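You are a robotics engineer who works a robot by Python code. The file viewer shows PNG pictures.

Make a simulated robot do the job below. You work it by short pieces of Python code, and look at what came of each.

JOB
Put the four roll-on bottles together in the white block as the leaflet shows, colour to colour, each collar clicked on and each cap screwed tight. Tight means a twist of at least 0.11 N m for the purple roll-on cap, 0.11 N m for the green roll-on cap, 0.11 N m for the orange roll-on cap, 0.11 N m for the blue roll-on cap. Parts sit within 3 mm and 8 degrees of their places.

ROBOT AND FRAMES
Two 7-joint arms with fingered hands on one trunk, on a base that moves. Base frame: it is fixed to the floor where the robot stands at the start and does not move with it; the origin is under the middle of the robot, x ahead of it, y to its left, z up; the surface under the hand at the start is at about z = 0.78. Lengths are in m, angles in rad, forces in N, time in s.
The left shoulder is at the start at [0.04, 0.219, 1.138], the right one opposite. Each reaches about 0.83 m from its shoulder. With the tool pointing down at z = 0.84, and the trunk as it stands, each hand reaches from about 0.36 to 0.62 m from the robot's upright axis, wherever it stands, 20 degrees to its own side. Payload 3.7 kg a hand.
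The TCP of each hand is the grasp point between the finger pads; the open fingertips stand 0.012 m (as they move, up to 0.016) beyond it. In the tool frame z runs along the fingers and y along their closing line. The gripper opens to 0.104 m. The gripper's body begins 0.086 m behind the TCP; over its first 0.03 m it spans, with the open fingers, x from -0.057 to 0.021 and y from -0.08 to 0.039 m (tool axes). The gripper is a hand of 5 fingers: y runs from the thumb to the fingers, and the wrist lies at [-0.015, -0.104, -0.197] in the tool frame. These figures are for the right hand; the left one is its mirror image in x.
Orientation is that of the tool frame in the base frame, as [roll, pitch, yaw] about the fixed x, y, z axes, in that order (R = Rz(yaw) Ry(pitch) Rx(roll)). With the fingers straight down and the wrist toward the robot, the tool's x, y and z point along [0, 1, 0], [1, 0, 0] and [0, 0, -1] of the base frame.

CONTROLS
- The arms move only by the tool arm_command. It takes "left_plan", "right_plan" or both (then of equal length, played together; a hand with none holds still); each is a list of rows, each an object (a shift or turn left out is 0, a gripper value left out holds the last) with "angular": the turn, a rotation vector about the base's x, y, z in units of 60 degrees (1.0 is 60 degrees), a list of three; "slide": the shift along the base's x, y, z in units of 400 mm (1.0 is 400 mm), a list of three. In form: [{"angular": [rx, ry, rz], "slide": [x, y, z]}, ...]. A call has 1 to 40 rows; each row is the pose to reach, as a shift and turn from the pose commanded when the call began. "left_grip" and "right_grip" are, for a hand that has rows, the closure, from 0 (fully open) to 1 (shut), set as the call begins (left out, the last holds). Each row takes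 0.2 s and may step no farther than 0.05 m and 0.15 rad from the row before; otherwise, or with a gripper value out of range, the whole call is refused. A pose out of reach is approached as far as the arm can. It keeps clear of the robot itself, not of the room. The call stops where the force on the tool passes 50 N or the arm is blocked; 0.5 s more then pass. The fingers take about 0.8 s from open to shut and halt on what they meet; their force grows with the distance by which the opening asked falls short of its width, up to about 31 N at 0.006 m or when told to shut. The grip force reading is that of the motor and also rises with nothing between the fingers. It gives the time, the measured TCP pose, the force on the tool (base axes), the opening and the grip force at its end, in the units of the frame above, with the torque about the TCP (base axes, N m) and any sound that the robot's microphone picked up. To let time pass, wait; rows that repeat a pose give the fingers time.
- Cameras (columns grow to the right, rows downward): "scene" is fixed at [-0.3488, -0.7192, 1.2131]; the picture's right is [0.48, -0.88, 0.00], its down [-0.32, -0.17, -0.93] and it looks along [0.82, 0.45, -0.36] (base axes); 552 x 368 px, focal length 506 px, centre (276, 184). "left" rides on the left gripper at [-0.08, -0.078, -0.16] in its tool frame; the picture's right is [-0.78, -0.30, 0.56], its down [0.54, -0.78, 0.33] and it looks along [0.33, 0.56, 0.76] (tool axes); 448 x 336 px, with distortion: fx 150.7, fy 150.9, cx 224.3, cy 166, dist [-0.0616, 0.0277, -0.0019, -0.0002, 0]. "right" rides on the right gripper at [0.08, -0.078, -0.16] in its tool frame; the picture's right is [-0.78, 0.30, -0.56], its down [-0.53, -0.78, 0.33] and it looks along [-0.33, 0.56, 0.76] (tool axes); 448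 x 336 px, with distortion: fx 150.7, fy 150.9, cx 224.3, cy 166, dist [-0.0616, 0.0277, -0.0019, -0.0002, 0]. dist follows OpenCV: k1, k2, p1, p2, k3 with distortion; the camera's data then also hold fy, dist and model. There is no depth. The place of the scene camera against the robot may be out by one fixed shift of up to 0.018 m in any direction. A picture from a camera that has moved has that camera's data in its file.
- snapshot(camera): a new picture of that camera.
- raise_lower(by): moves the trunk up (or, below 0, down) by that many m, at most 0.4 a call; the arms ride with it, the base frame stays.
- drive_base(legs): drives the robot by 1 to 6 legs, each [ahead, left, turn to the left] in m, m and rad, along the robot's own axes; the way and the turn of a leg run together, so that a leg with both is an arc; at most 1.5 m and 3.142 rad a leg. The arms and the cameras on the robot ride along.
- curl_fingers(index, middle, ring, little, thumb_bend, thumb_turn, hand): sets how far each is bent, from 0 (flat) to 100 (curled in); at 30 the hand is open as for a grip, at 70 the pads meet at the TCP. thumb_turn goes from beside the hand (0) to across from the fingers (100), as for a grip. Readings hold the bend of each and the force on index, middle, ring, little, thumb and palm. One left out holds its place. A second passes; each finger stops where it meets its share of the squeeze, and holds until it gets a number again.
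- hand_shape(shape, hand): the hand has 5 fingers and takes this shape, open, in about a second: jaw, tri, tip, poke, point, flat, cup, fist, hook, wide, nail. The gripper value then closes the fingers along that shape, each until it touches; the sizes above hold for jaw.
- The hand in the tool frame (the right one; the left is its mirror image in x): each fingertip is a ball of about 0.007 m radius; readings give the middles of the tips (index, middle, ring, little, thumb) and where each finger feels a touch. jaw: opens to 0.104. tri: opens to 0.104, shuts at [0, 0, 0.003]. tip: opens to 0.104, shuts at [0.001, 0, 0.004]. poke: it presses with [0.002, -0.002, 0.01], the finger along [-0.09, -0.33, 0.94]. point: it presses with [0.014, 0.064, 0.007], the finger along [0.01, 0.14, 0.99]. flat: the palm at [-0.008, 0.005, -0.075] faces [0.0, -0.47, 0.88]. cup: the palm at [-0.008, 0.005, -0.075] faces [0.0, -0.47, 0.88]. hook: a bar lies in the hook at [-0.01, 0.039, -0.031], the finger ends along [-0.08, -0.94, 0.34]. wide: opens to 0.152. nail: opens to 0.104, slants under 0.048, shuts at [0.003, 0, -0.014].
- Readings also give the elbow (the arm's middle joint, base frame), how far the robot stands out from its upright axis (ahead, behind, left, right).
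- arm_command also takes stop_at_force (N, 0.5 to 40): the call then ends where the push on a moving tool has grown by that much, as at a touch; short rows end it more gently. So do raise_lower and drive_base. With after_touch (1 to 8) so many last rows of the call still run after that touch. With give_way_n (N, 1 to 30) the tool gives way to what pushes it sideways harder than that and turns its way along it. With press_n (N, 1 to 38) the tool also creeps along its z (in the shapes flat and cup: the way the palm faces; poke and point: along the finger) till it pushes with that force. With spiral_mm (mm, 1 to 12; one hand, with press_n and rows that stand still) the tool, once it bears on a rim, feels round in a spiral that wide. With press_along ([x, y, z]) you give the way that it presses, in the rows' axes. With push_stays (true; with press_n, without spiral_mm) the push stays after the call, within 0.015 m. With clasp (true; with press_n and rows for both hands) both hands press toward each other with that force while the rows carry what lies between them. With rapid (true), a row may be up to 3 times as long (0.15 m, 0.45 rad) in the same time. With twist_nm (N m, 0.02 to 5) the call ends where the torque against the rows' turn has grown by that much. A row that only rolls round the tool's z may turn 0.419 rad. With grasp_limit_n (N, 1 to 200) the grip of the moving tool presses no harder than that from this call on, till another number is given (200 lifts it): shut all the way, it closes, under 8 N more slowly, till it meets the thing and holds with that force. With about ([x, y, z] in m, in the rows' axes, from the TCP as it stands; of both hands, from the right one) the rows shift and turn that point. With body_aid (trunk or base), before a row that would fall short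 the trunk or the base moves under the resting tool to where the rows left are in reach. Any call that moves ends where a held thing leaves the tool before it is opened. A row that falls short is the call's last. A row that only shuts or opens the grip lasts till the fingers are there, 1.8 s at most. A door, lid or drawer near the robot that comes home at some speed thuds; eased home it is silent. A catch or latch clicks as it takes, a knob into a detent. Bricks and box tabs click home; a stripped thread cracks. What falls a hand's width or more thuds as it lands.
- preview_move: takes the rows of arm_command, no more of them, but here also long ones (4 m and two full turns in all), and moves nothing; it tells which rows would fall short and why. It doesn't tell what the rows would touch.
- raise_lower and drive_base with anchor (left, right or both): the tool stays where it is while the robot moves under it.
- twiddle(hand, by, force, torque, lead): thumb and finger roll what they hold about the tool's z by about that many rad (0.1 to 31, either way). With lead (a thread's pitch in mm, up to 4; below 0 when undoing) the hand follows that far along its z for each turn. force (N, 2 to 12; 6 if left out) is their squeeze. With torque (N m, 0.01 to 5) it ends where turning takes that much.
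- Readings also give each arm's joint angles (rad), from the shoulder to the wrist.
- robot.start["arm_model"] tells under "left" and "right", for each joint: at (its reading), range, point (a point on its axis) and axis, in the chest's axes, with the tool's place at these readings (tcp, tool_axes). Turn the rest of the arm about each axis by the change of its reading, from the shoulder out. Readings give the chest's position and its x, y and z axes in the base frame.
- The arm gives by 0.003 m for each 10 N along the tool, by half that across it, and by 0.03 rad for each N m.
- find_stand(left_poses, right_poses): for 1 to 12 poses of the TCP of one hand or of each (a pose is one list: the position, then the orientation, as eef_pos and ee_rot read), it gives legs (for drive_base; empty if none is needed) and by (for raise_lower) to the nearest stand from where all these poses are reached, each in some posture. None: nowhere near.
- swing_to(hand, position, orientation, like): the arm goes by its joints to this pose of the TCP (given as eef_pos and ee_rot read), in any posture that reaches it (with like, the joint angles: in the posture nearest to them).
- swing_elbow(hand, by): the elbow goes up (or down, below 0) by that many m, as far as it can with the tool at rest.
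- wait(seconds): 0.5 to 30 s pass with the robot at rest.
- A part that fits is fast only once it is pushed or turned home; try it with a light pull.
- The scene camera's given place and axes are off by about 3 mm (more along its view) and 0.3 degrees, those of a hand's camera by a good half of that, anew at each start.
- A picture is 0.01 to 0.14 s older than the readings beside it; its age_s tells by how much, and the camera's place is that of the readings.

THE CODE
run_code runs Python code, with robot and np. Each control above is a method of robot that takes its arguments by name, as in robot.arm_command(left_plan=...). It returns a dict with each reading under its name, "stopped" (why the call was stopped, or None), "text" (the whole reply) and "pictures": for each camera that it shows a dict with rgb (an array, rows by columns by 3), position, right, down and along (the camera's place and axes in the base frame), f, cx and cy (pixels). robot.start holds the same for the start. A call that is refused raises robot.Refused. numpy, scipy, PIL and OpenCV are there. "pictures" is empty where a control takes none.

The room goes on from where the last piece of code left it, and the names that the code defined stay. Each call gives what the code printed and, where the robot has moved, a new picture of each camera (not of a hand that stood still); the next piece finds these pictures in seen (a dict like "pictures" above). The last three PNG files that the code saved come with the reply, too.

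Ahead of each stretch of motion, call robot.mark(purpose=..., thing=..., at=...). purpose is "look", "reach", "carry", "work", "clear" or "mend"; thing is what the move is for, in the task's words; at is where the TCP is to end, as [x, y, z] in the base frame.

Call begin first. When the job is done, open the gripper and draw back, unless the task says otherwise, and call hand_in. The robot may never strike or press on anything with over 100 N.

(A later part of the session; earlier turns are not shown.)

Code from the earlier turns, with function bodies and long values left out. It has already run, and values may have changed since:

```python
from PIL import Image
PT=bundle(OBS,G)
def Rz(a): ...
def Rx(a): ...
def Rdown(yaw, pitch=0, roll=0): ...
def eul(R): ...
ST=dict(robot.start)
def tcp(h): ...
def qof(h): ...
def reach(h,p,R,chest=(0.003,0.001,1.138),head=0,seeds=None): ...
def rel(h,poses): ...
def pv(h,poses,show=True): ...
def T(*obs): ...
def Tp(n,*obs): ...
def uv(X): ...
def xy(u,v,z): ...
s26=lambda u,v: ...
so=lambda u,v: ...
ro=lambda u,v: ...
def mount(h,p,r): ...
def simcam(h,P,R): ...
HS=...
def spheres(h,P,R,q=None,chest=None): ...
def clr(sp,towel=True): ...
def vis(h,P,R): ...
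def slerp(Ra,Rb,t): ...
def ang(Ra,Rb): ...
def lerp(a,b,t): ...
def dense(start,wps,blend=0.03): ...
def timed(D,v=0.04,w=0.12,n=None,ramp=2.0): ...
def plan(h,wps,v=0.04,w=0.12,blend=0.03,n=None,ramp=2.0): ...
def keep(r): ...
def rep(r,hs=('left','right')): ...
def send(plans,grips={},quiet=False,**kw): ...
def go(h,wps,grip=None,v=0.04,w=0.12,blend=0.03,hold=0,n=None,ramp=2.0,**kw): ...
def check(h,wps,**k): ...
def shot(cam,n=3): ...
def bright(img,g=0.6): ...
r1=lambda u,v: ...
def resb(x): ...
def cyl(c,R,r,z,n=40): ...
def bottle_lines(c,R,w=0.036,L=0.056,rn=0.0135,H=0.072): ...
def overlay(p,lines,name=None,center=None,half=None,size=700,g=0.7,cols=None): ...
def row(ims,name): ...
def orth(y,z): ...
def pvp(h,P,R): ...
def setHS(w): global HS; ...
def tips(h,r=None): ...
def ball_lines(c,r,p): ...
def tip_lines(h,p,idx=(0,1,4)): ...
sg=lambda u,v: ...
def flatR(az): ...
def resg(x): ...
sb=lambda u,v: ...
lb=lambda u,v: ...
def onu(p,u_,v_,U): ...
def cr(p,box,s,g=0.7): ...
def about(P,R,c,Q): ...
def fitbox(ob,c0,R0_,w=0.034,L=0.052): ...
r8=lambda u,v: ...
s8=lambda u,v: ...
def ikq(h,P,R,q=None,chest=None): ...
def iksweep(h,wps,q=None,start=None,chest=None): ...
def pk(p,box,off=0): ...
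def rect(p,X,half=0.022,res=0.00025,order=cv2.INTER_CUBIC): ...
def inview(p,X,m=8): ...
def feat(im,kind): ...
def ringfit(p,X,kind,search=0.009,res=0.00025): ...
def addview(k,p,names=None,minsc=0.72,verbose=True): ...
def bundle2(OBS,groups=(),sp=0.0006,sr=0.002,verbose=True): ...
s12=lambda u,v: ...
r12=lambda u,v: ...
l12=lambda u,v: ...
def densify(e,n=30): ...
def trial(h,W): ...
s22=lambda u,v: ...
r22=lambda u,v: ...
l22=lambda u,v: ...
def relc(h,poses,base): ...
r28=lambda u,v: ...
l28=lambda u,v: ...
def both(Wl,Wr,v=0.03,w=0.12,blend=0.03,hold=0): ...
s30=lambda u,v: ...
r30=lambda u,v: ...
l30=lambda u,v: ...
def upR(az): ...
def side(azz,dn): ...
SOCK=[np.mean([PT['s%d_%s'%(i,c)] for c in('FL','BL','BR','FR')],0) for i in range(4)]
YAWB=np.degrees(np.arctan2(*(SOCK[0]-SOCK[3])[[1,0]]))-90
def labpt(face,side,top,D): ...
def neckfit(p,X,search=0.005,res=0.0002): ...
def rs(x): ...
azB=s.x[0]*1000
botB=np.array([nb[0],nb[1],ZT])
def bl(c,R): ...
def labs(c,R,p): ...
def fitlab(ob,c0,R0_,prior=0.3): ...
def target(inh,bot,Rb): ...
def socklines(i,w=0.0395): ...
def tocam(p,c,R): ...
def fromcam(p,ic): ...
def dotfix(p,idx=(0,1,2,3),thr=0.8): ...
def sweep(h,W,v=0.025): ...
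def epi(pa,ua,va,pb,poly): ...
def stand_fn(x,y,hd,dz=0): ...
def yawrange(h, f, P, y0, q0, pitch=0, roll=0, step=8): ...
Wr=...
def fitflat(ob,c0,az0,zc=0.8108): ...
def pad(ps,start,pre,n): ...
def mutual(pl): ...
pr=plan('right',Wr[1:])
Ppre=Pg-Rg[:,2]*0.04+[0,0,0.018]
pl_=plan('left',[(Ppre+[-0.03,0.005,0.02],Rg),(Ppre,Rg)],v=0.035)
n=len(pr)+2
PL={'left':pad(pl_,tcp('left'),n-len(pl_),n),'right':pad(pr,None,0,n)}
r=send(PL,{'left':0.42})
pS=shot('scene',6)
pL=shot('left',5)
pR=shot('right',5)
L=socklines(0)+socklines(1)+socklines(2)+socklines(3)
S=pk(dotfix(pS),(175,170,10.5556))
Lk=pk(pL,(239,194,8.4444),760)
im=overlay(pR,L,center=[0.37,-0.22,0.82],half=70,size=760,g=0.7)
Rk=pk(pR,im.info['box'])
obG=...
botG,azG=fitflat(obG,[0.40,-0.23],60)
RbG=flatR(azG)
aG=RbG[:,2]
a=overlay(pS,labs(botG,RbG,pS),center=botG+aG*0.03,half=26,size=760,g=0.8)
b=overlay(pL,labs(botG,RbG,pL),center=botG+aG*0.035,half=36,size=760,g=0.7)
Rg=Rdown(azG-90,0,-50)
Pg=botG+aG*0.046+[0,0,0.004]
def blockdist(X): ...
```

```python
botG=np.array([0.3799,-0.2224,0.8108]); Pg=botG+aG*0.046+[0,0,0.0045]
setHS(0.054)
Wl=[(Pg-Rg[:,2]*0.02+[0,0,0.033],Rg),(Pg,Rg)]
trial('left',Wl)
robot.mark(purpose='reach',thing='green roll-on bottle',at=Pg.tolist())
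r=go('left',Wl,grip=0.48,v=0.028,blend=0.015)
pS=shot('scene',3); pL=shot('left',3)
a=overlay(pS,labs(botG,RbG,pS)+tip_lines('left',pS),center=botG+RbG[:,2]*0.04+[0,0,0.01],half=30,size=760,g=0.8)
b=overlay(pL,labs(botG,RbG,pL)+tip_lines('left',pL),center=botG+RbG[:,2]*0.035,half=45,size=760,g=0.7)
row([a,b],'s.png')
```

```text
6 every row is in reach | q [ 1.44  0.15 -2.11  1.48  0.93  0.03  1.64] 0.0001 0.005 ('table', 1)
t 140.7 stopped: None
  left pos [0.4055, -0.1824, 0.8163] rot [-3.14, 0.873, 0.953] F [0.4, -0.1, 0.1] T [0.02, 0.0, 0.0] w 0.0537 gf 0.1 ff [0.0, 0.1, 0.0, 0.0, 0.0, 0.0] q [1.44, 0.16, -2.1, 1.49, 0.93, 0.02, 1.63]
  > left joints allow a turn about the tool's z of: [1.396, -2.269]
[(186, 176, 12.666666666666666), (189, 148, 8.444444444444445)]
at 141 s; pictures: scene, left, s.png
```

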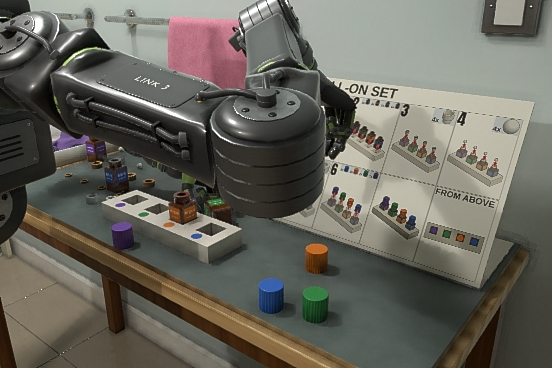

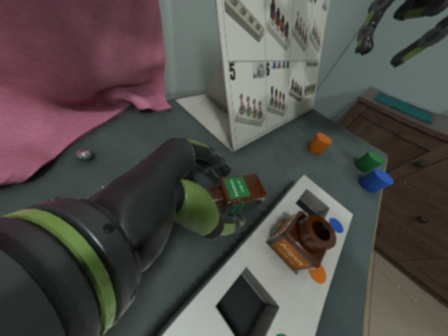

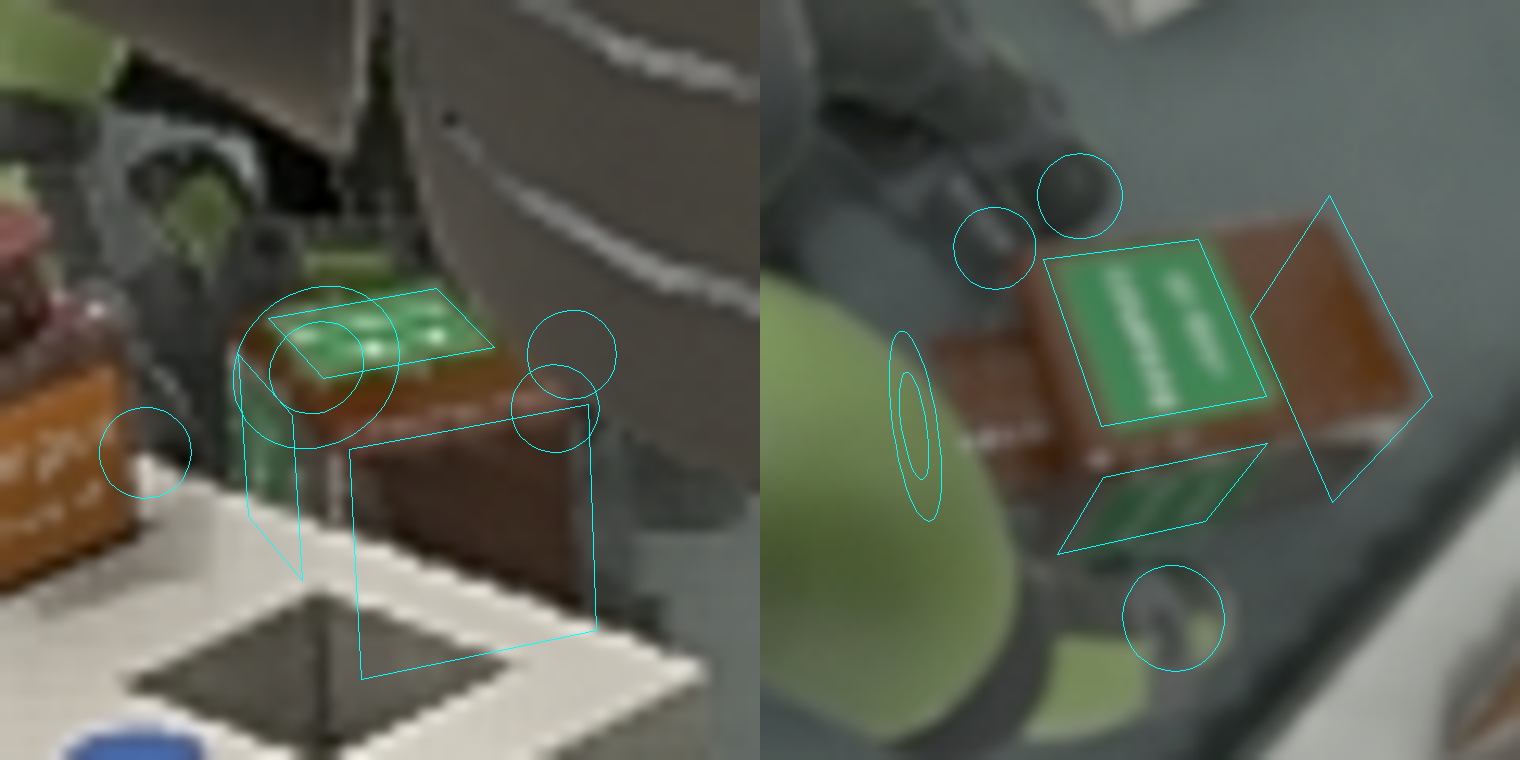

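```python
P,R=tcp('left'); P1=P-aG*0.004-[0,0,0.0005]
robot.mark(purpose='reach',thing='green roll-on bottle',at=P1.tolist())
r=send({'left':[(P1,R)]*6},{'left':1.0})
pL=shot('left',5); pS=shot('scene',3)
a=overlay(pS,labs(botG,RbG,pS)+tip_lines('left',pS),center=botG+RbG[:,2]*0.04+[0,0,0.01],half=30,size=760,g=0.8)
b=overlay(pL,[],center=botG+RbG[:,2]*0.035,half=36,size=760,g=0.7)
row([a,b],'s.png'); print(ST['left_fingertips'])
```

```text
t 142.4 stopped: None
  left pos [0.4032, -0.1872, 0.8161] rot [3.141, 0.873, 0.951] F [0.13, -0.26, -0.09] T [-0.04, -0.01, 0.02] w 0.0274 gf 30.9 ff [15.2, 13.8, 0.0, 0.1, 28.9, 0.0] q [1.42, 0.16, -2.08, 1.49, 0.92, 0.0, 1.62]
  > left_touch: [[-0.0097, 0.018, 0.0043], [0.0092, 0.0176, 0.0037], -, -, [0.0002, -0.0198, 0.0038]]
  > left joints allow a turn about the tool's z of: [1.396, -2.269]
[(186, 176, 12.666666666666666), (196, 157, 10.555555555555555)]
[[-0.0091, 0.0218, 0.0045], [0.0086, 0.0226, 0.0034], [0.0255, -0.007, -0.0617], [0.0365, -0.0077, -0.0667], [0.0004, -0.024, 0.0029]]
at 142 s; pictures: scene, left, s.png
```

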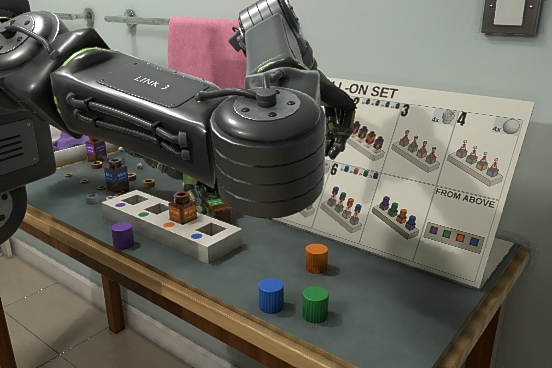

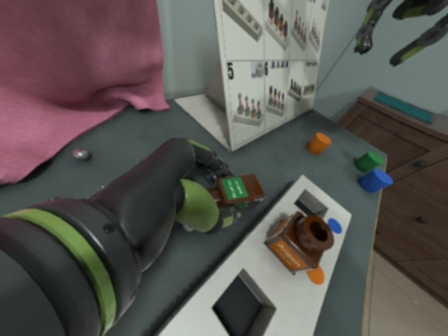

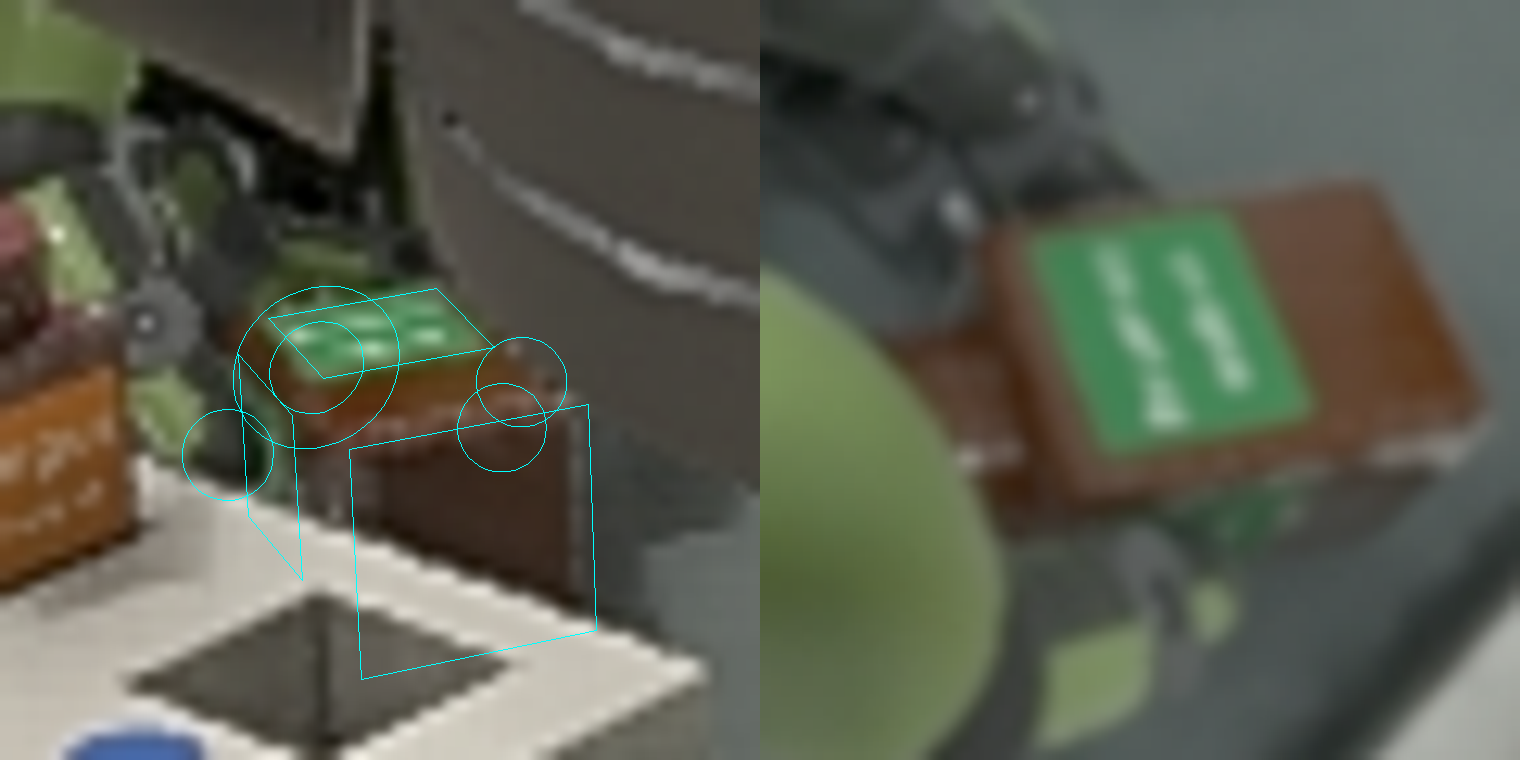

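```python
Lk=pk(pL,(196,157,10.5556),760); S=pk(dotfix(pS),(186,176,12.6667))
obG=[((0,1,1),Lk(1025,235)),((0,1,0),Lk(1230,208)),((0,-1,0),Lk(1316,416)),((0,-1,1),Lk(1104,456)),((0,-1,1),S(255,325)),((0,1,0),S(488,345)),((0,-1,0),S(316,385))]
botG,azG=fitflat(obG,botG,azG); RbG=flatR(azG)
P,R=tcp('left'); inh=(R.T@(botG-P),R.T@RbG); icG=tocam(pL,botG,RbG); print(inh[0].round(4),inh[1].round(3))
print('face y in tool',[ (inh[0]+inh[1]@[0,s*0.0185,0.043]).round(4) for s in (1,-1)])
Rb=Rz(YAWB+180); Pi,Ri=target(inh,SOCK[1]+[0,0,0.006],Rb); print(Pi,eul(Ri),Ri.round(2))
setHS(0.035)
W=[(P+[0.004,0.006,0.04],R),(np.array([0.39,-0.135,0.905]),slerp(R,Ri,0.45)),(Pi+[0.005,0.003,0.022],slerp(R,Ri,0.93)),(Pi,Ri)]
trial('left',W)
def held_pts(inh):
    return np.array([inh[0]+inh[1]@[a*0.0185,b*0.0185,z] for a in(-1,0,1) for b in(-1,0,1) for z in (0,0.028,0.056)])
def botdist(X,i,top=0.8745):
    d=Rz(-YAWB)@(np.array(X)-SOCK[i]); return np.linalg.norm(np.maximum([abs(d[0])-0.0185,abs(d[1])-0.0185,X[2]-top],0))
for Pp,Rp in plan('left',W,v=0.03):
    pts=held_pts(inh)@Rp.T+Pp; sp=spheres('left',Pp,Rp)
    print(Pp.round(3),'held: block',round(min(blockdist(x) for x in pts),3),'orange',round(min(botdist(x,2) for x in pts),3),'| hand: orange',round(min(botdist(c_,2)-r_ for c_,r_ in sp),3),'block',round(min(blockdist(c_)-r_ for c_,r_ in sp),3))
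sp=spheres('left',Pi-[0,0,0.031],Ri); print([(i,round(botdist(c_,2)-r_,3),round(blockdist(c_)-r_,3)) for i,(c_,r_) in enumerate(sp)])
```

```text
dotfix scene 4 [0.5 0.3 0. ]
[ 0.4  0.6 -0.3  0.6 -0.2 -0.2  0.  -0.2  0.5 -0.1  0.   0.5  0.1 -0.1] [ 0.3776 -0.2229 54.6812]
[-0.0241 -0.0002  0.037 ] [[-0.766  0.002  0.643]
 [ 0.     1.    -0.003]
 [-0.643 -0.002 -0.766]]
face y in tool [array([0.0035, 0.0182, 0.0041]), array([ 0.0034, -0.0188,  0.0041])]
[ 0.32588683 -0.10439147  0.87624759] [-3.1377905715541066, -0.6977915722763752, -0.1732153142454682] [[ 0.75 -0.17  0.63]
 [-0.13 -0.99 -0.11]
 [ 0.64 -0.   -0.77]]
19 every row is in reach | q [ 1.91  0.01 -2.25  2.27  0.16 -0.88  1.09] 0.0002 0.016 ('table', 1)
[ 0.404 -0.186  0.824] held: block 0.014 orange 0.032 | hand: orange 0.036 block 0.019
[ 0.406 -0.182  0.845] held: block 0.016 orange 0.032 | hand: orange 0.037 block 0.025
[ 0.404 -0.175  0.861] held: block 0.015 orange 0.027 | hand: orange 0.035 block 0.032
[ 0.402 -0.168  0.87 ] held: block 0.015 orange 0.022 | hand: orange 0.035 block 0.037
[ 0.4   -0.161  0.877] held: block 0.017 orange 0.017 | hand: orange 0.036 block 0.042
[ 0.397 -0.155  0.884] held: block 0.019 orange 0.013 | hand: orange 0.039 block 0.046
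[ 0.395 -0.149  0.89 ] held: block 0.021 orange 0.009 | hand: orange 0.043 block 0.051
[ 0.391 -0.143  0.895] held: block 0.022 orange 0.011 | hand: orange 0.046 block 0.054
[ 0.386 -0.137  0.898] held: block 0.023 orange 0.012 | hand: orange 0.047 block 0.056
[ 0.381 -0.132  0.901] held: block 0.024 orange 0.012 | hand: orange 0.042 block 0.058
[ 0.375 -0.127  0.902] held: block 0.024 orange 0.009 | hand: orange 0.037 block 0.059
[ 0.368 -0.123  0.902] held: block 0.023 orange 0.007 | hand: orange 0.031 block 0.06
[ 0.36  -0.118  0.902] held: block 0.023 orange 0.012 | hand: orange 0.027 block 0.06
[ 0.353 -0.114  0.901] held: block 0.022 orange 0.018 | hand: orange 0.025 block 0.059
[ 0.345 -0.11   0.899] held: block 0.022 orange 0.024 | hand: orange 0.024 block 0.059
[ 0.338 -0.106  0.897] held: block 0.022 orange 0.03 | hand: orange 0.024 block 0.057
[ 0.331 -0.103  0.892] held: block 0.019 orange 0.034 | hand: orange 0.024 block 0.051
[ 0.327 -0.104  0.881] held: block 0.01 orange 0.035 | hand: orange 0.021 block 0.038
[ 0.326 -0.104  0.876] held: block 0.006 orange 0.035 | hand: orange 0.02 block 0.033
[(0, np.float64(0.02), np.float64(0.002)), (1, np.float64(0.02), np.float64(0.013)), (2, np.float64(0.055), np.float64(0.069)), (3, np.float64(0.069), np.float64(0.008)), (4, np.float64(0.006), np.float64(0.032)), (5, np.float64(0.001), np.float64(0.043)), (6, np.float64(0.077), np.float64(0.036)), (7, np.float64(0.026), np.float64(0.063)), (8, np.float64(0.037), np.float64(0.061)), (9, np.float64(0.043), np.float64(0.083)), (10, np.float64(0.087), np.float64(0.06)), (11, np.float64(0.066), np.float64(0.072)), (12, np.float64(0.123), np.float64(0.104)), (13, np.float64(0.174), np.float64(0.138)), (14, np.float64(0.174), np.float64(0.12)), (15, np.float64(0.16), np.float64(0.116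))]
at 142 s; pictures: scene
```

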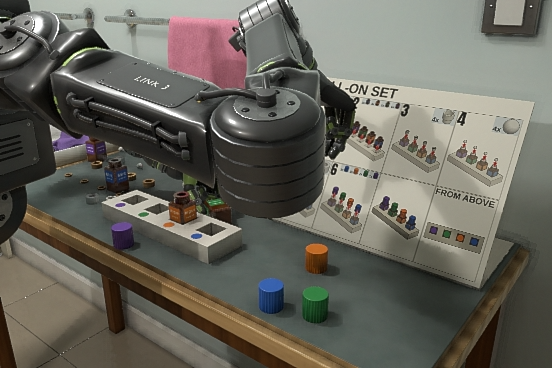

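```python
W=[(P+[0.008,0.012,0.04],R),(np.array([0.40,-0.112,0.912]),slerp(R,Ri,0.42)),(Pi+[0.008,0.008,0.026],slerp(R,Ri,0.92)),(Pi,Ri)]
mo=min(min(botdist(x,2) for x in held_pts(inh)@Rp.T+Pp) for Pp,Rp in plan('left',W,v=0.02)); print('orange clearance',mo)
assert mo>0.015
robot.mark(purpose='carry',thing='green roll-on bottle',at=(Pi-[0,0,0.031]).tolist())
r=go('left',W,v=0.035,w=0.125,hold=1)
pS=shot('scene',8); pL=shot('left',5)
pSf=dotfix(pS); pLf=dotfix(pL)
c,Rb_=fromcam(pLf,icG); print(c,Rb_.round(3),'offset',(Rz(-YAWB)@(c-SOCK[1])).round(4))
a=overlay(pSf,labs(c,Rb_,pSf)+socklines(1),center=SOCK[1]+[0,0,0.035],half=30,size=760,g=0.8)
b=overlay(pLf,labs(c,Rb_,pLf)+socklines(1)+socklines(0),center=SOCK[1]+[0,0,0.03],half=50,size=760,g=0.7)
row([a,b],'s.png')
```

```text
orange clearance 0.02040174273592704
t 146.7 stopped: None
  left pos [0.3282, -0.1035, 0.8743] rot [-3.136, -0.689, -0.175] F [-0.1, -0.6, -0.4] T [0.03, 0.01, 0.03] w 0.0273 gf 31.1 ff [15.2, 14.1, 0.1, 0.0, 29.3, 0.0] q [1.75, 0.13, -2.12, 2.27, 0.27, -0.91, 0.81]
  > left_touch: [[-0.0091, 0.0181, 0.0048], [0.0087, 0.0181, 0.004], -, -, [-0.0001, -0.0206, 0.0037]]
  > left joints allow a turn about the tool's z of: [0.698, -1.222]
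dotfix scene 3 [0.4 0.2 0. ]
dotfix left 3 [-0.7 -0.5  0. ]
[ 0.33408958 -0.10300052  0.82977341] [[-0.985 -0.17   0.007]
 [ 0.17  -0.985 -0.004]
 [ 0.007 -0.002  1.   ]] offset [0.0025 0.0025 0.0034]
[(126, 161, 12.666666666666666), (189, 141, 7.6)]
at 147 s; pictures: scene, left, s.png
```

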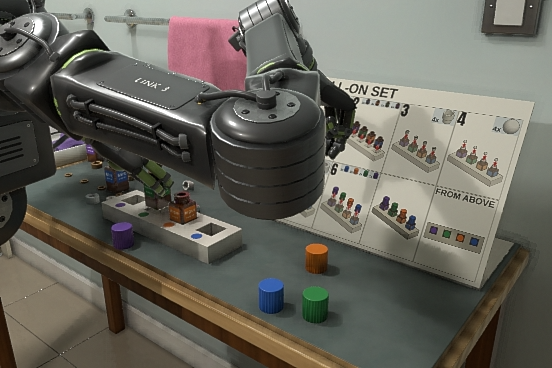

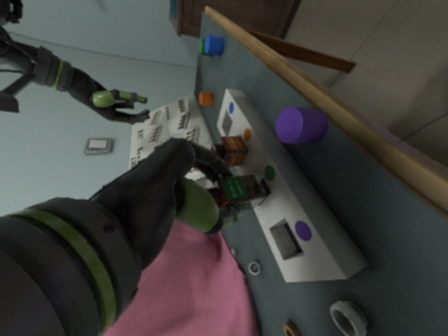

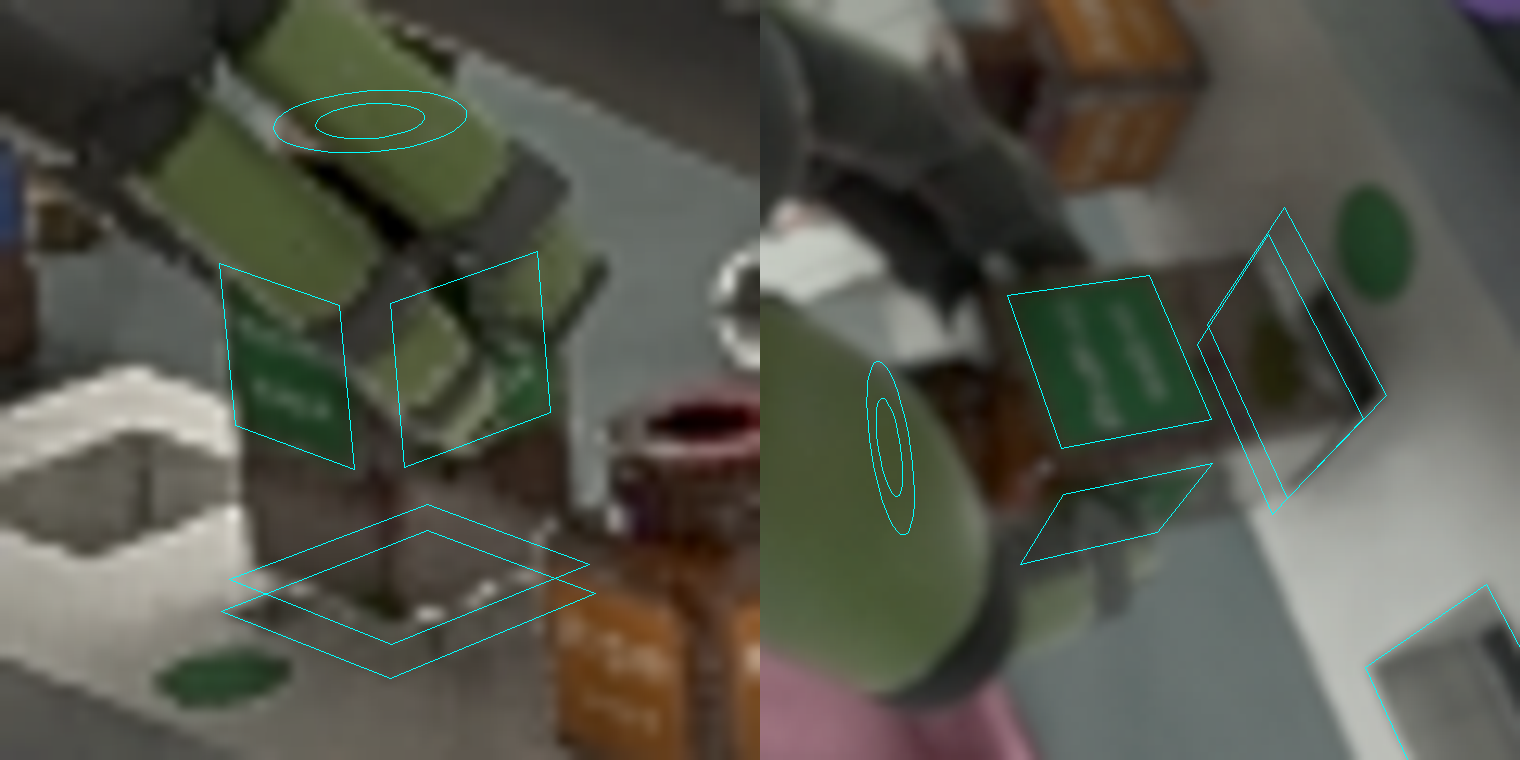

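```python
P,R=tcp('left'); d=Rz(YAWB)@np.array([-0.0029,-0.0020,0])
ps=[(P+d,R),(P+d+[0,0,-0.001],R)]+[(P+d+[0,0,-z],R) for z in (0.005,0.010,0.015,0.020,0.025,0.029,0.032)]
r=send({'left':ps},stop_at_force=4)
print(tcp('left')[0]-P)
pS=shot('scene',6); pL=shot('left',4)
pSf=dotfix(pS); pLf=dotfix(pL)
c,Rb_=fromcam(pLf,icG); print('offset',(Rz(-YAWB)@(c-SOCK[1])).round(4))
a=overlay(pSf,labs(c,Rb_,pSf)+socklines(1),center=SOCK[1]+[0,0,0.025],half=30,size=760,g=0.8)
b=overlay(pLf,labs(c,Rb_,pLf)+socklines(1)+socklines(0),center=SOCK[1]+[0,0,0.02],half=50,size=760,g=0.7)
row([a,b],'s.png')
```

```text
t 148.1 stopped: stopped in row 5 (left hand): the force on the tool changed by as much as was asked; the commanded pose now lies on the row's line, as far along as the tool got
  left pos [0.3223, -0.1053, 0.8705] rot [-3.136, -0.689, -0.175] F [0.4, 0.1, -0.9] T [-0.02, 0.03, -0.06] w 0.0268 gf 31.0 ff [15.1, 15.7, 0.1, 0.0, 30.7, 0.1] q [1.67, 0.15, -2.07, 2.27, 0.28, -0.96, 0.72]
  > left_touch: [[-0.0086, 0.0182, 0.0042], [0.0099, 0.0174, 0.0037], -, -, [0.0025, -0.0192, 0.0031]]
  > left joints allow a turn about the tool's z of: [0.698, -1.222]
  > stopped in row 5 (left hand): the force on the tool changed by as much as was asked; the commanded pose now lies on the row's line, as far along as the tool got
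[-0.0059 -0.0018 -0.0038]
dotfix scene 3 [0.4 0.2 0. ]
dotfix left 3 [-1.8 -0.1  0. ]
offset [-0.0015 -0.0024 -0.0021]
[(127, 166, 12.666666666666666), (192, 145, 7.6)]
at 148 s; pictures: scene, left, s.png
```

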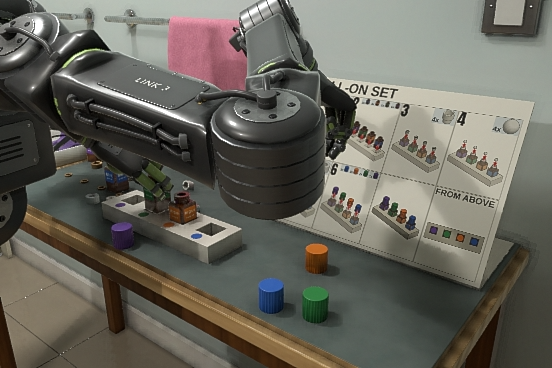

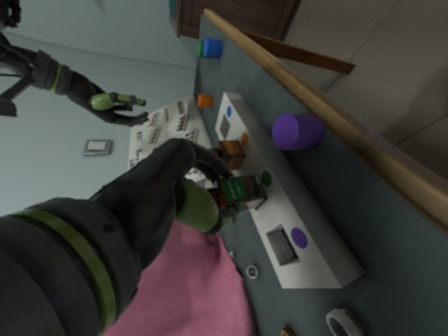

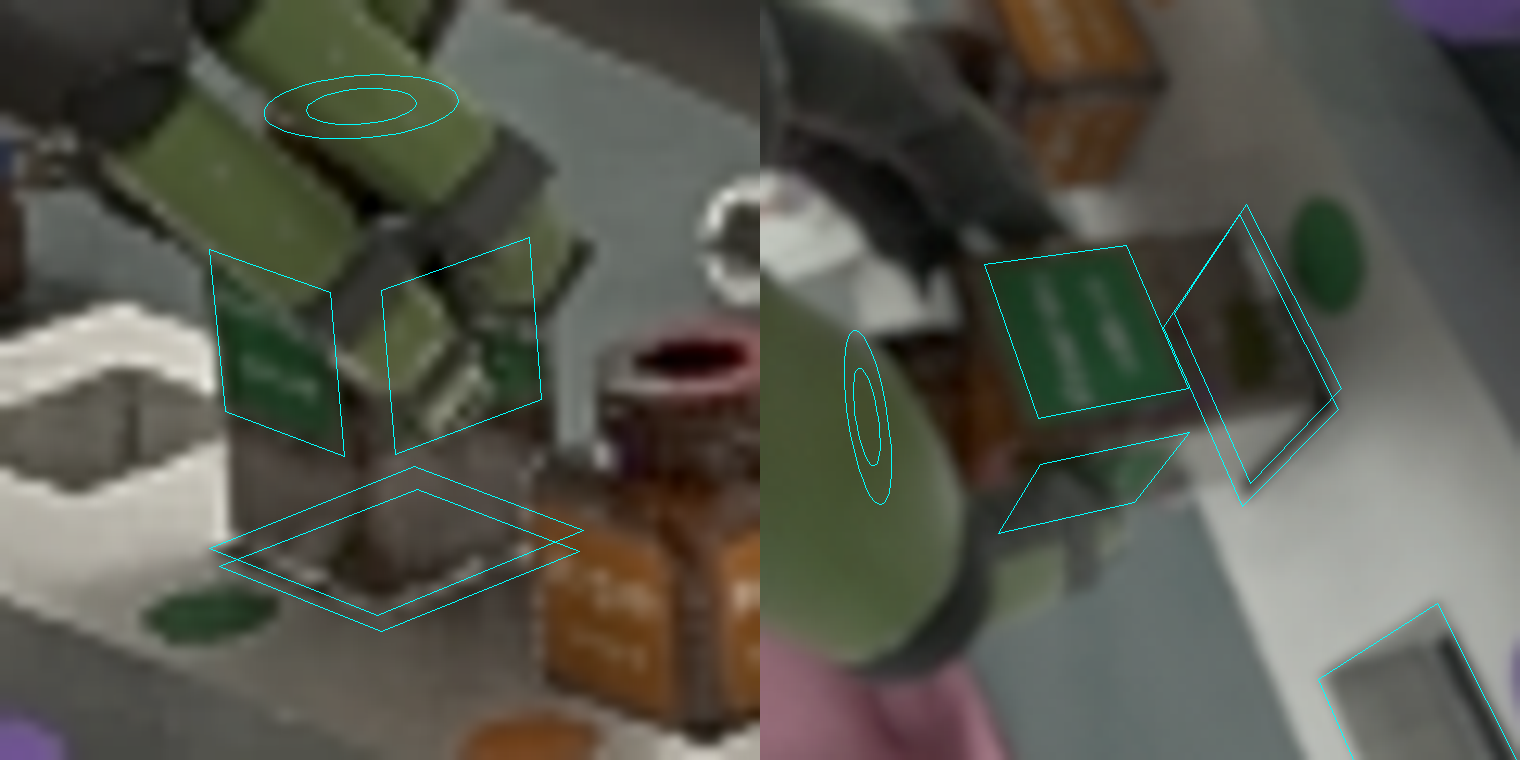

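```python
P,R=tcp('left'); d=Rz(YAWB)@np.array([0.0019,0.0014,0])
ps=[(P+d*0.5+[0,0,0.0015],R),(P+d+[0,0,0.0015],R),(P+d+[0,0,0.001],R)]+[(P+d+[0,0,-z],R) for z in (0.002,0.006,0.011,0.016,0.021,0.025,0.028)]
r=send({'left':ps},stop_at_force=4)
print(tcp('left')[0]-P)
pS=shot('scene',6); pL=shot('left',4)
pSf=dotfix(pS); pLf=dotfix(pL)
c,Rb_=fromcam(pLf,icG); print('offset',(Rz(-YAWB)@(c-SOCK[1])).round(4))
a=overlay(pSf,labs(c,Rb_,pSf)+socklines(1),center=SOCK[1]+[0,0,0.025],half=30,size=760,g=0.8)
b=overlay(pLf,labs(c,Rb_,pLf)+socklines(1)+socklines(0),center=SOCK[1]+[0,0,0.02],half=50,size=760,g=0.7)
row([a,b],'s.png')
```

```text
t 149.8 stopped: stopped in row 6 (left hand): the force on the tool changed by as much as was asked; the commanded pose now lies on the row's line, as far along as the tool got
  left pos [0.3257, -0.1051, 0.871] rot [-3.137, -0.696, -0.176] F [-0.2, 0.1, 1.8] T [-0.01, 0.01, -0.05] w 0.0265 gf 30.9 ff [15.8, 14.7, 0.1, 0.0, 30.2, 0.0] q [1.61, 0.18, -2.04, 2.26, 0.28, -0.97, 0.65]
  > left_touch: [[-0.0093, 0.0179, 0.0039], [0.008, 0.0175, 0.0041], -, -, [0.0012, -0.0201, 0.0027]]
  > left joints allow a turn about the tool's z of: [0.698, -1.222]
  > stopped in row 6 (left hand): the force on the tool changed by as much as was asked; the commanded pose now lies on the row's line, as far along as the tool got
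[0.0034 0.0002 0.0005]
dotfix scene 3 [0.4 0.2 0. ]
dotfix left 3 [-1.8  1.5  0. ]
offset [ 0.0008 -0.0007 -0.0021]
[(127, 166, 12.666666666666666), (192, 143, 7.6)]
at 150 s; pictures: scene, s.png
```

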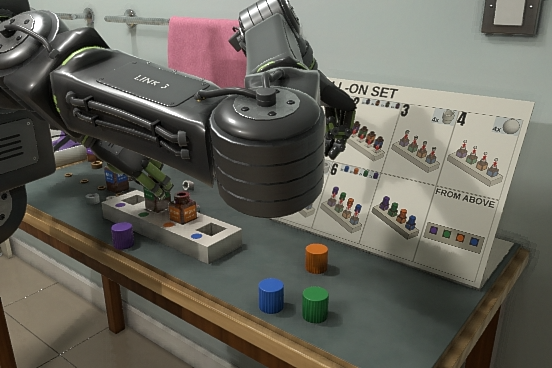

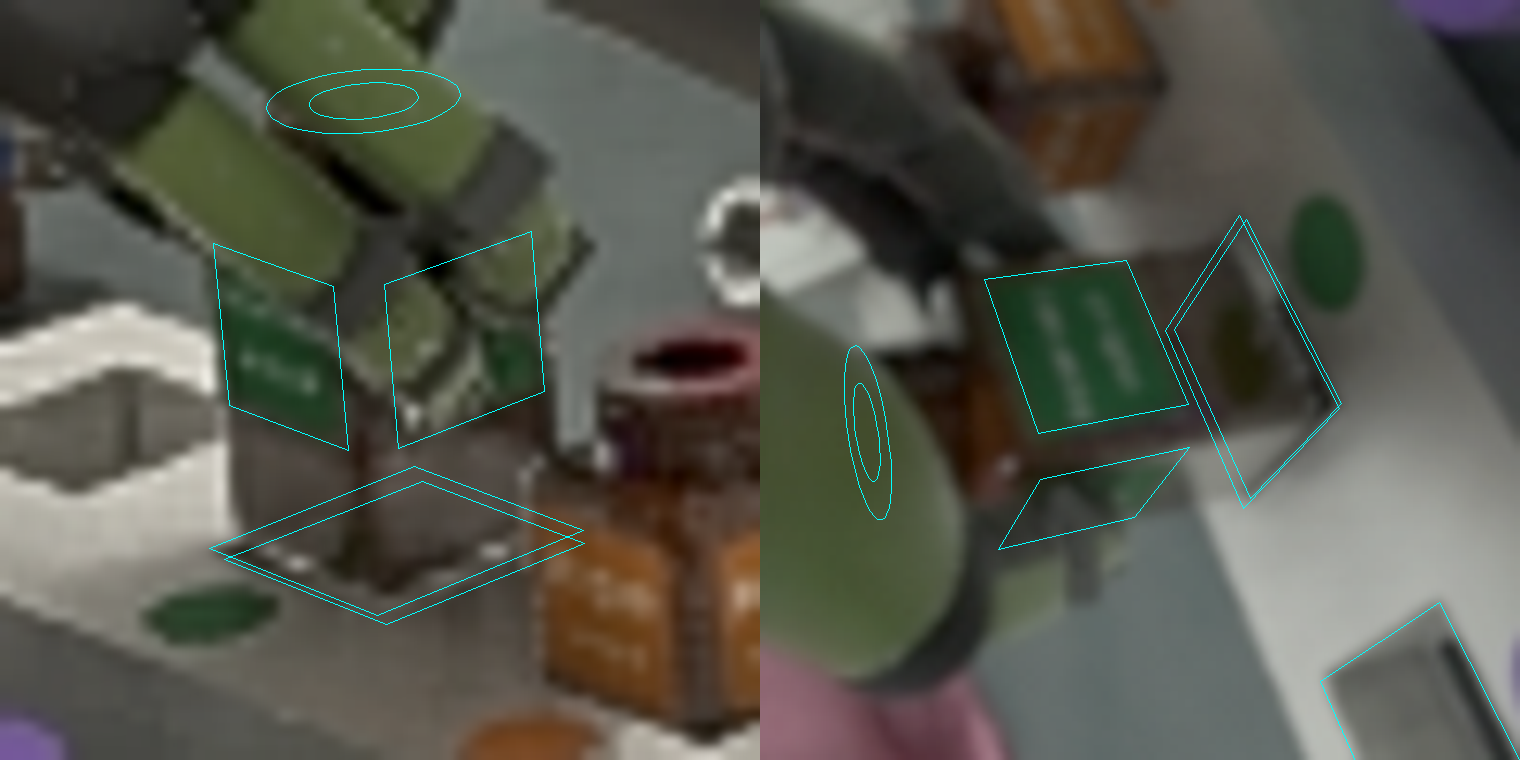

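```python
P,R=tcp('left')
robot.mark(purpose='work',thing='green roll-on bottle',at=(P-[0,0,0.025]).tolist())
r=send({'left':[(P,R)]*3},press_n=5,press_along=[0,0,-1],spiral_mm=3)
print(tcp('left')[0]-P)
pS=shot('scene',6); pL=shot('left',4)
pSf=dotfix(pS); pLf=dotfix(pL)
c,Rb_=fromcam(pLf,icG); print('offset',(Rz(-YAWB)@(c-SOCK[1])).round(4))
a=overlay(pSf,labs(c,Rb_,pSf)+socklines(1),center=SOCK[1]+[0,0,0.025],half=30,size=760,g=0.8)
b=overlay(pLf,labs(c,Rb_,pLf)+socklines(1)+socklines(0),center=SOCK[1]+[0,0,0.02],half=50,size=760,g=0.7)
row([a,b],'s.png')
```

```text
t 157.5 stopped: stopped in row 3 (left hand): it sank and bears again, or is held from two sides; the commanded pose is now the measured one
  left pos [0.3236, -0.1063, 0.8467] rot [3.137, -0.686, -0.15] F [0.01, 0.37, 1.65] T [-0.02, -0.02, -0.01] w 0.0264 gf 30.9 ff [16.1, 14.3, 0.1, 0.0, 30.6, 0.1] q [1.53, 0.18, -2.06, 2.23, 0.22, -0.98, 0.65]
  > left_touch: [[-0.0087, 0.0177, 0.0045], [0.0095, 0.0187, 0.0043], -, -, [0.0009, -0.02, 0.0026]]
  > left joints allow a turn about the tool's z of: [0.873, -2.094]
  > the left tool went since the first touch: [-0.0006, -0.0008, -0.0237]
  > stopped in row 3 (left hand): it sank and bears again, or is held from two sides; the commanded pose is now the measured one
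[-0.0021 -0.0012 -0.0243]
dotfix scene 3 [0.5 0.3 0. ]
dotfix left 3 [-1.5  1.1  0. ]
offset [-0.0002 -0.0013 -0.0256]
[(127, 166, 12.666666666666666), (176, 146, 7.6)]
at 157 s; pictures: scene, left, s.png
```

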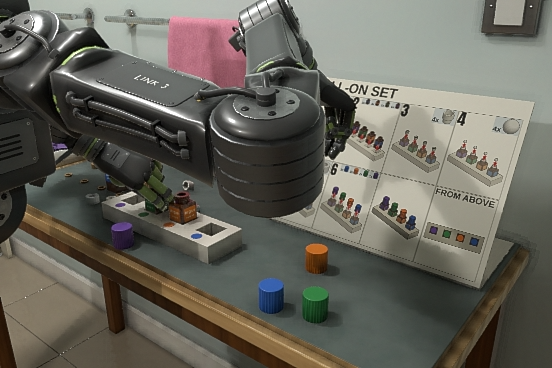

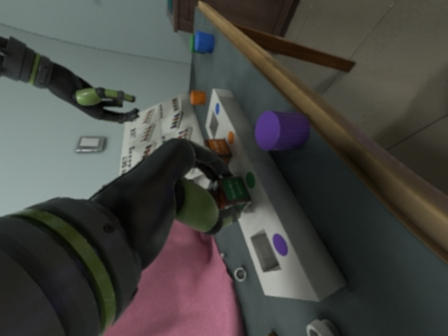

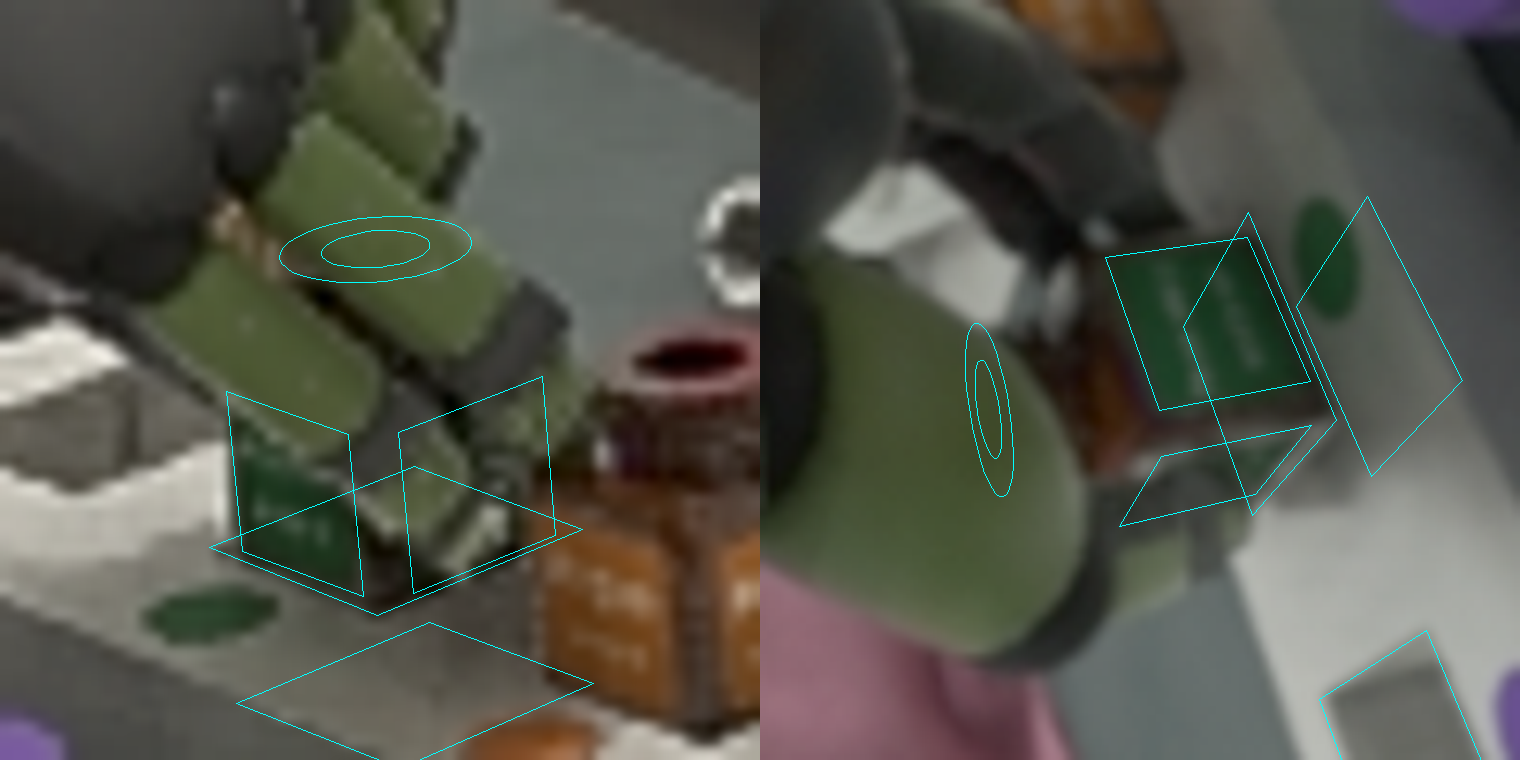

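```python
P,R=tcp('left'); print(botB,azB)
Rn=Rdown(-65); Ph=np.array([botB[0],botB[1],0.792+0.073+0.028])
setHS(0.046)
sh=Rz(YAWB)@np.array([0,0.002,0])
W=[(P+sh+Rz(YAWB)@[-0.012,0,0.05],R),(np.array([0.345,0.0,0.925]),slerp(R,Rn,0.55)),(Ph,Rn)]
trial('left',W)
robot.mark(purpose='clear',thing='green roll-on bottle',at=W[0][0].tolist())
r=send({'left':[(P+sh*0.5,R),(P+sh,R),(P+sh,R)]+timed(dense((P+sh,R),W[:1]),v=0.025)[:-1]},{'left':0.555})
robot.mark(purpose='reach',thing='blue roll-on bottle',at=Ph.tolist())
r=go('left',W[1:],hold=1)
pS=shot('scene',6); pL=shot('left',5)
RbB=upR(azB)
a=overlay(pS,labs(botB,RbB,pS)+tip_lines('left',pS),center=botB+[0,0,0.05],half=30,size=760,g=0.8)
b=overlay(pL,labs(botB,RbB,pL),center=botB+[0,0,0.05],half=45,size=760,g=0.7)
row([a,b],'s.png')
print(neckfit(pL,botB+[0,0,0.073]))
```

```text
[0.42580156 0.09830137 0.792     ] 173.26571659354633
11 every row is in reach | q [ 1.95  0.79 -2.22  2.01  1.68 -0.47 -0.03] 0.0 0.047 ('table', 0)
t 159.4 stopped: None
  left pos [0.3155, -0.1012, 0.8923] rot [3.137, -0.686, -0.15] F [-0.1, -0.8, -0.8] T [0.0, -0.01, 0.01] w 0.0468 gf 0.0 ff [0.1, 0.1, 0.0, 0.0, 0.1, 0.0] q [1.58, 0.22, -1.94, 2.33, 0.36, -1.05, 0.57]
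  > left joints allow a turn about the tool's z of: [0.873, -0.873]
t 162.5 stopped: None
  left pos [0.426, 0.099, 0.8926] rot [-3.141, -0.006, 0.437] F [0.8, -0.8, 0.1] T [0.01, 0.02, 0.02] w 0.0468 gf 0.1 ff [0.0, 0.0, 0.1, 0.0, 0.1, 0.0] q [1.84, 0.84, -2.06, 2.03, 1.58, -0.58, 0.02]
  > left joints allow a turn about the tool's z of: [3.142, 0.0]
[(85, 139, 12.666666666666666), (200, 155, 8.444444444444445)]
(array([0.42460156, 0.09790137, 0.865     ]), 0.8566354513168335)
at 163 s; pictures: scene, left, s.png
```

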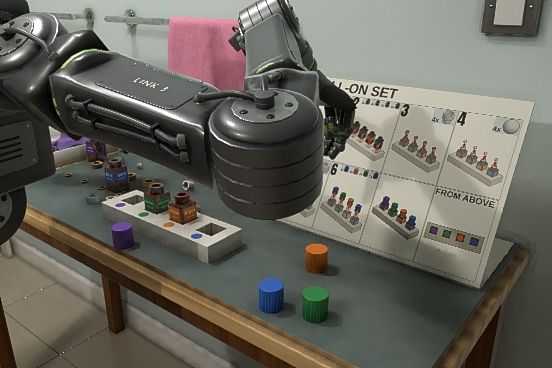

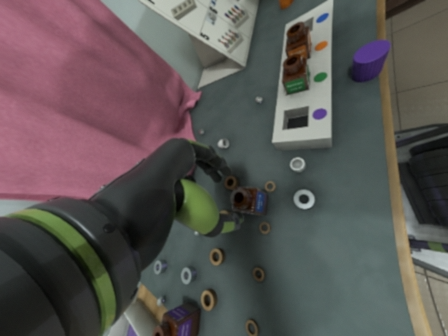

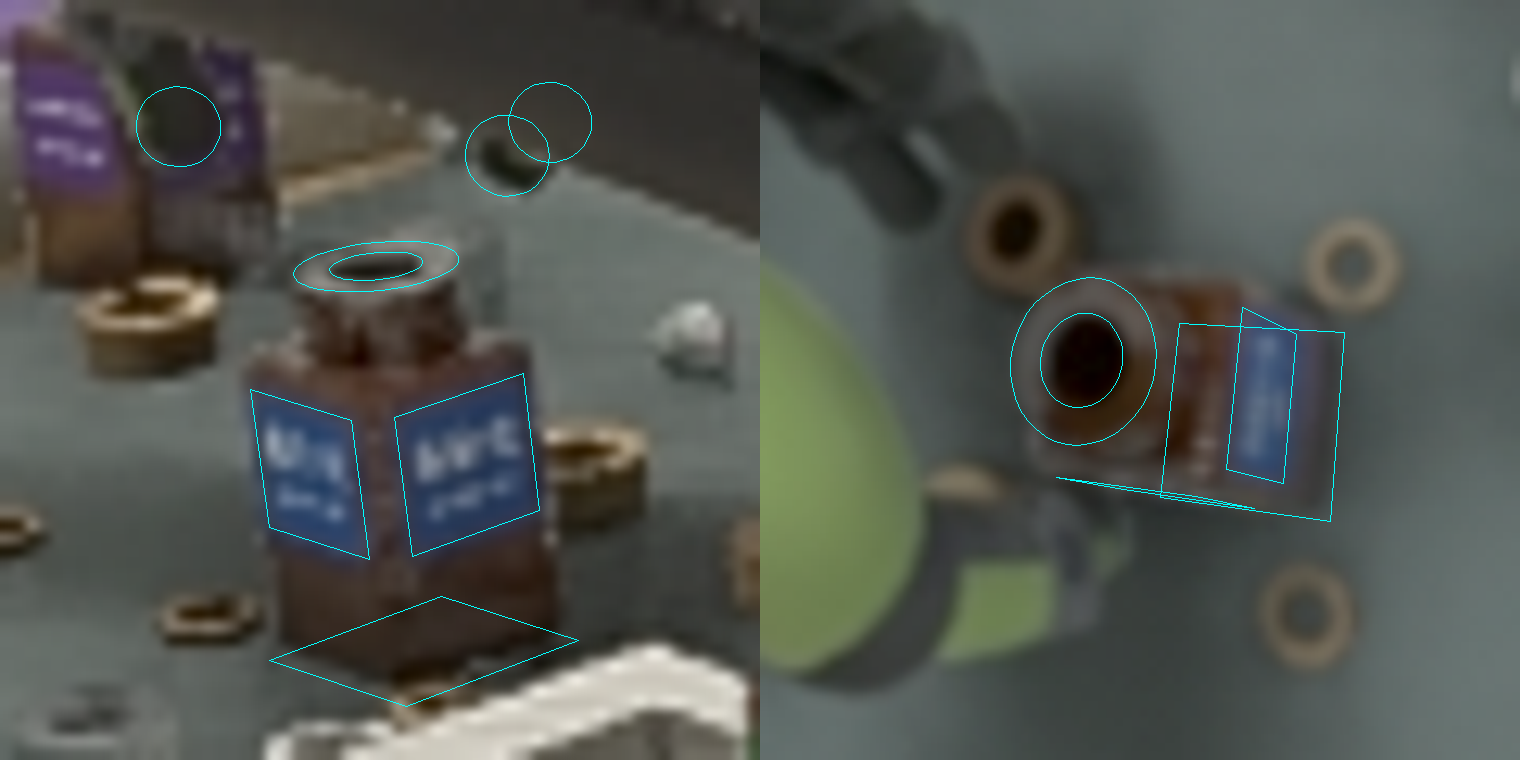

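```python
pLb=pL
P,R=tcp('left'); Pg=np.array([0.4252,0.0981,0.8628])
robot.mark(purpose='reach',thing='blue roll-on bottle',at=Pg.tolist())
r=go('left',[(Pg,Rn)],v=0.02,grip=0.6)
P,R=tcp('left')
r=send({'left':[(P,R)]*5},{'left':1.0})
pS=shot('scene',6); pL=shot('left',5); print(ST['left_fingertips'])
a=overlay(pS,labs(botB,RbB,pS)+tip_lines('left',pS),center=botB+[0,0,0.05],half=30,size=760,g=0.8)
b=overlay(pL,labs(botB,RbB,pL),center=botB+[0,0,0.045],half=40,size=760,g=0.6)
row([a,b],'s.png')
b=overlay(pL,[],center=botB+[0,0,0.045],half=34,size=900,g=0.55); b.save('l.png'); print(b.info)
```

```text
t 163.6 stopped: None
  left pos [0.4241, 0.0981, 0.8621] rot [-3.139, 0.003, 0.436] F [-0.2, 1.1, -1.7] T [-0.02, -0.02, -0.01] w 0.0411 gf 0.0 ff [0.0, 0.1, 0.1, 0.1, 0.1, 0.1] q [1.76, 0.82, -2.08, 2.0, 1.51, -0.54, 0.04]
  > left joints allow a turn about the tool's z of: [0.0, 0.0]
t 165.9 stopped: None
  left pos [0.4241, 0.0979, 0.8624] rot [-3.139, 0.003, 0.436] F [-0.03, -0.01, 0.15] T [-0.03, -0.05, -0.02] w 0.0187 gf 21.4 ff [8.3, 10.9, 0.1, 0.0, 18.7, 0.0] q [1.76, 0.82, -2.08, 2.0, 1.51, -0.53, 0.04]
  > left_touch: [[-0.0047, 0.0122, 0.0034], [0.0064, 0.0117, 0.0053], -, -, [-0.0008, -0.0137, 0.0017]]
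  > left joints allow a turn about the tool's z of: [0.0, 0.0]
[[-0.0093, 0.0136, 0.0029], [0.0096, 0.0144, 0.0044], [0.0254, -0.0068, -0.0623], [0.0358, -0.007, -0.0682], [0.0002, -0.0185, 0.0022]]
[(85, 139, 12.666666666666666), (196, 159, 9.5)]
{'box': (202, 165, 13.235294117647058)}
at 166 s; pictures: scene, left, s.png, l.png
```

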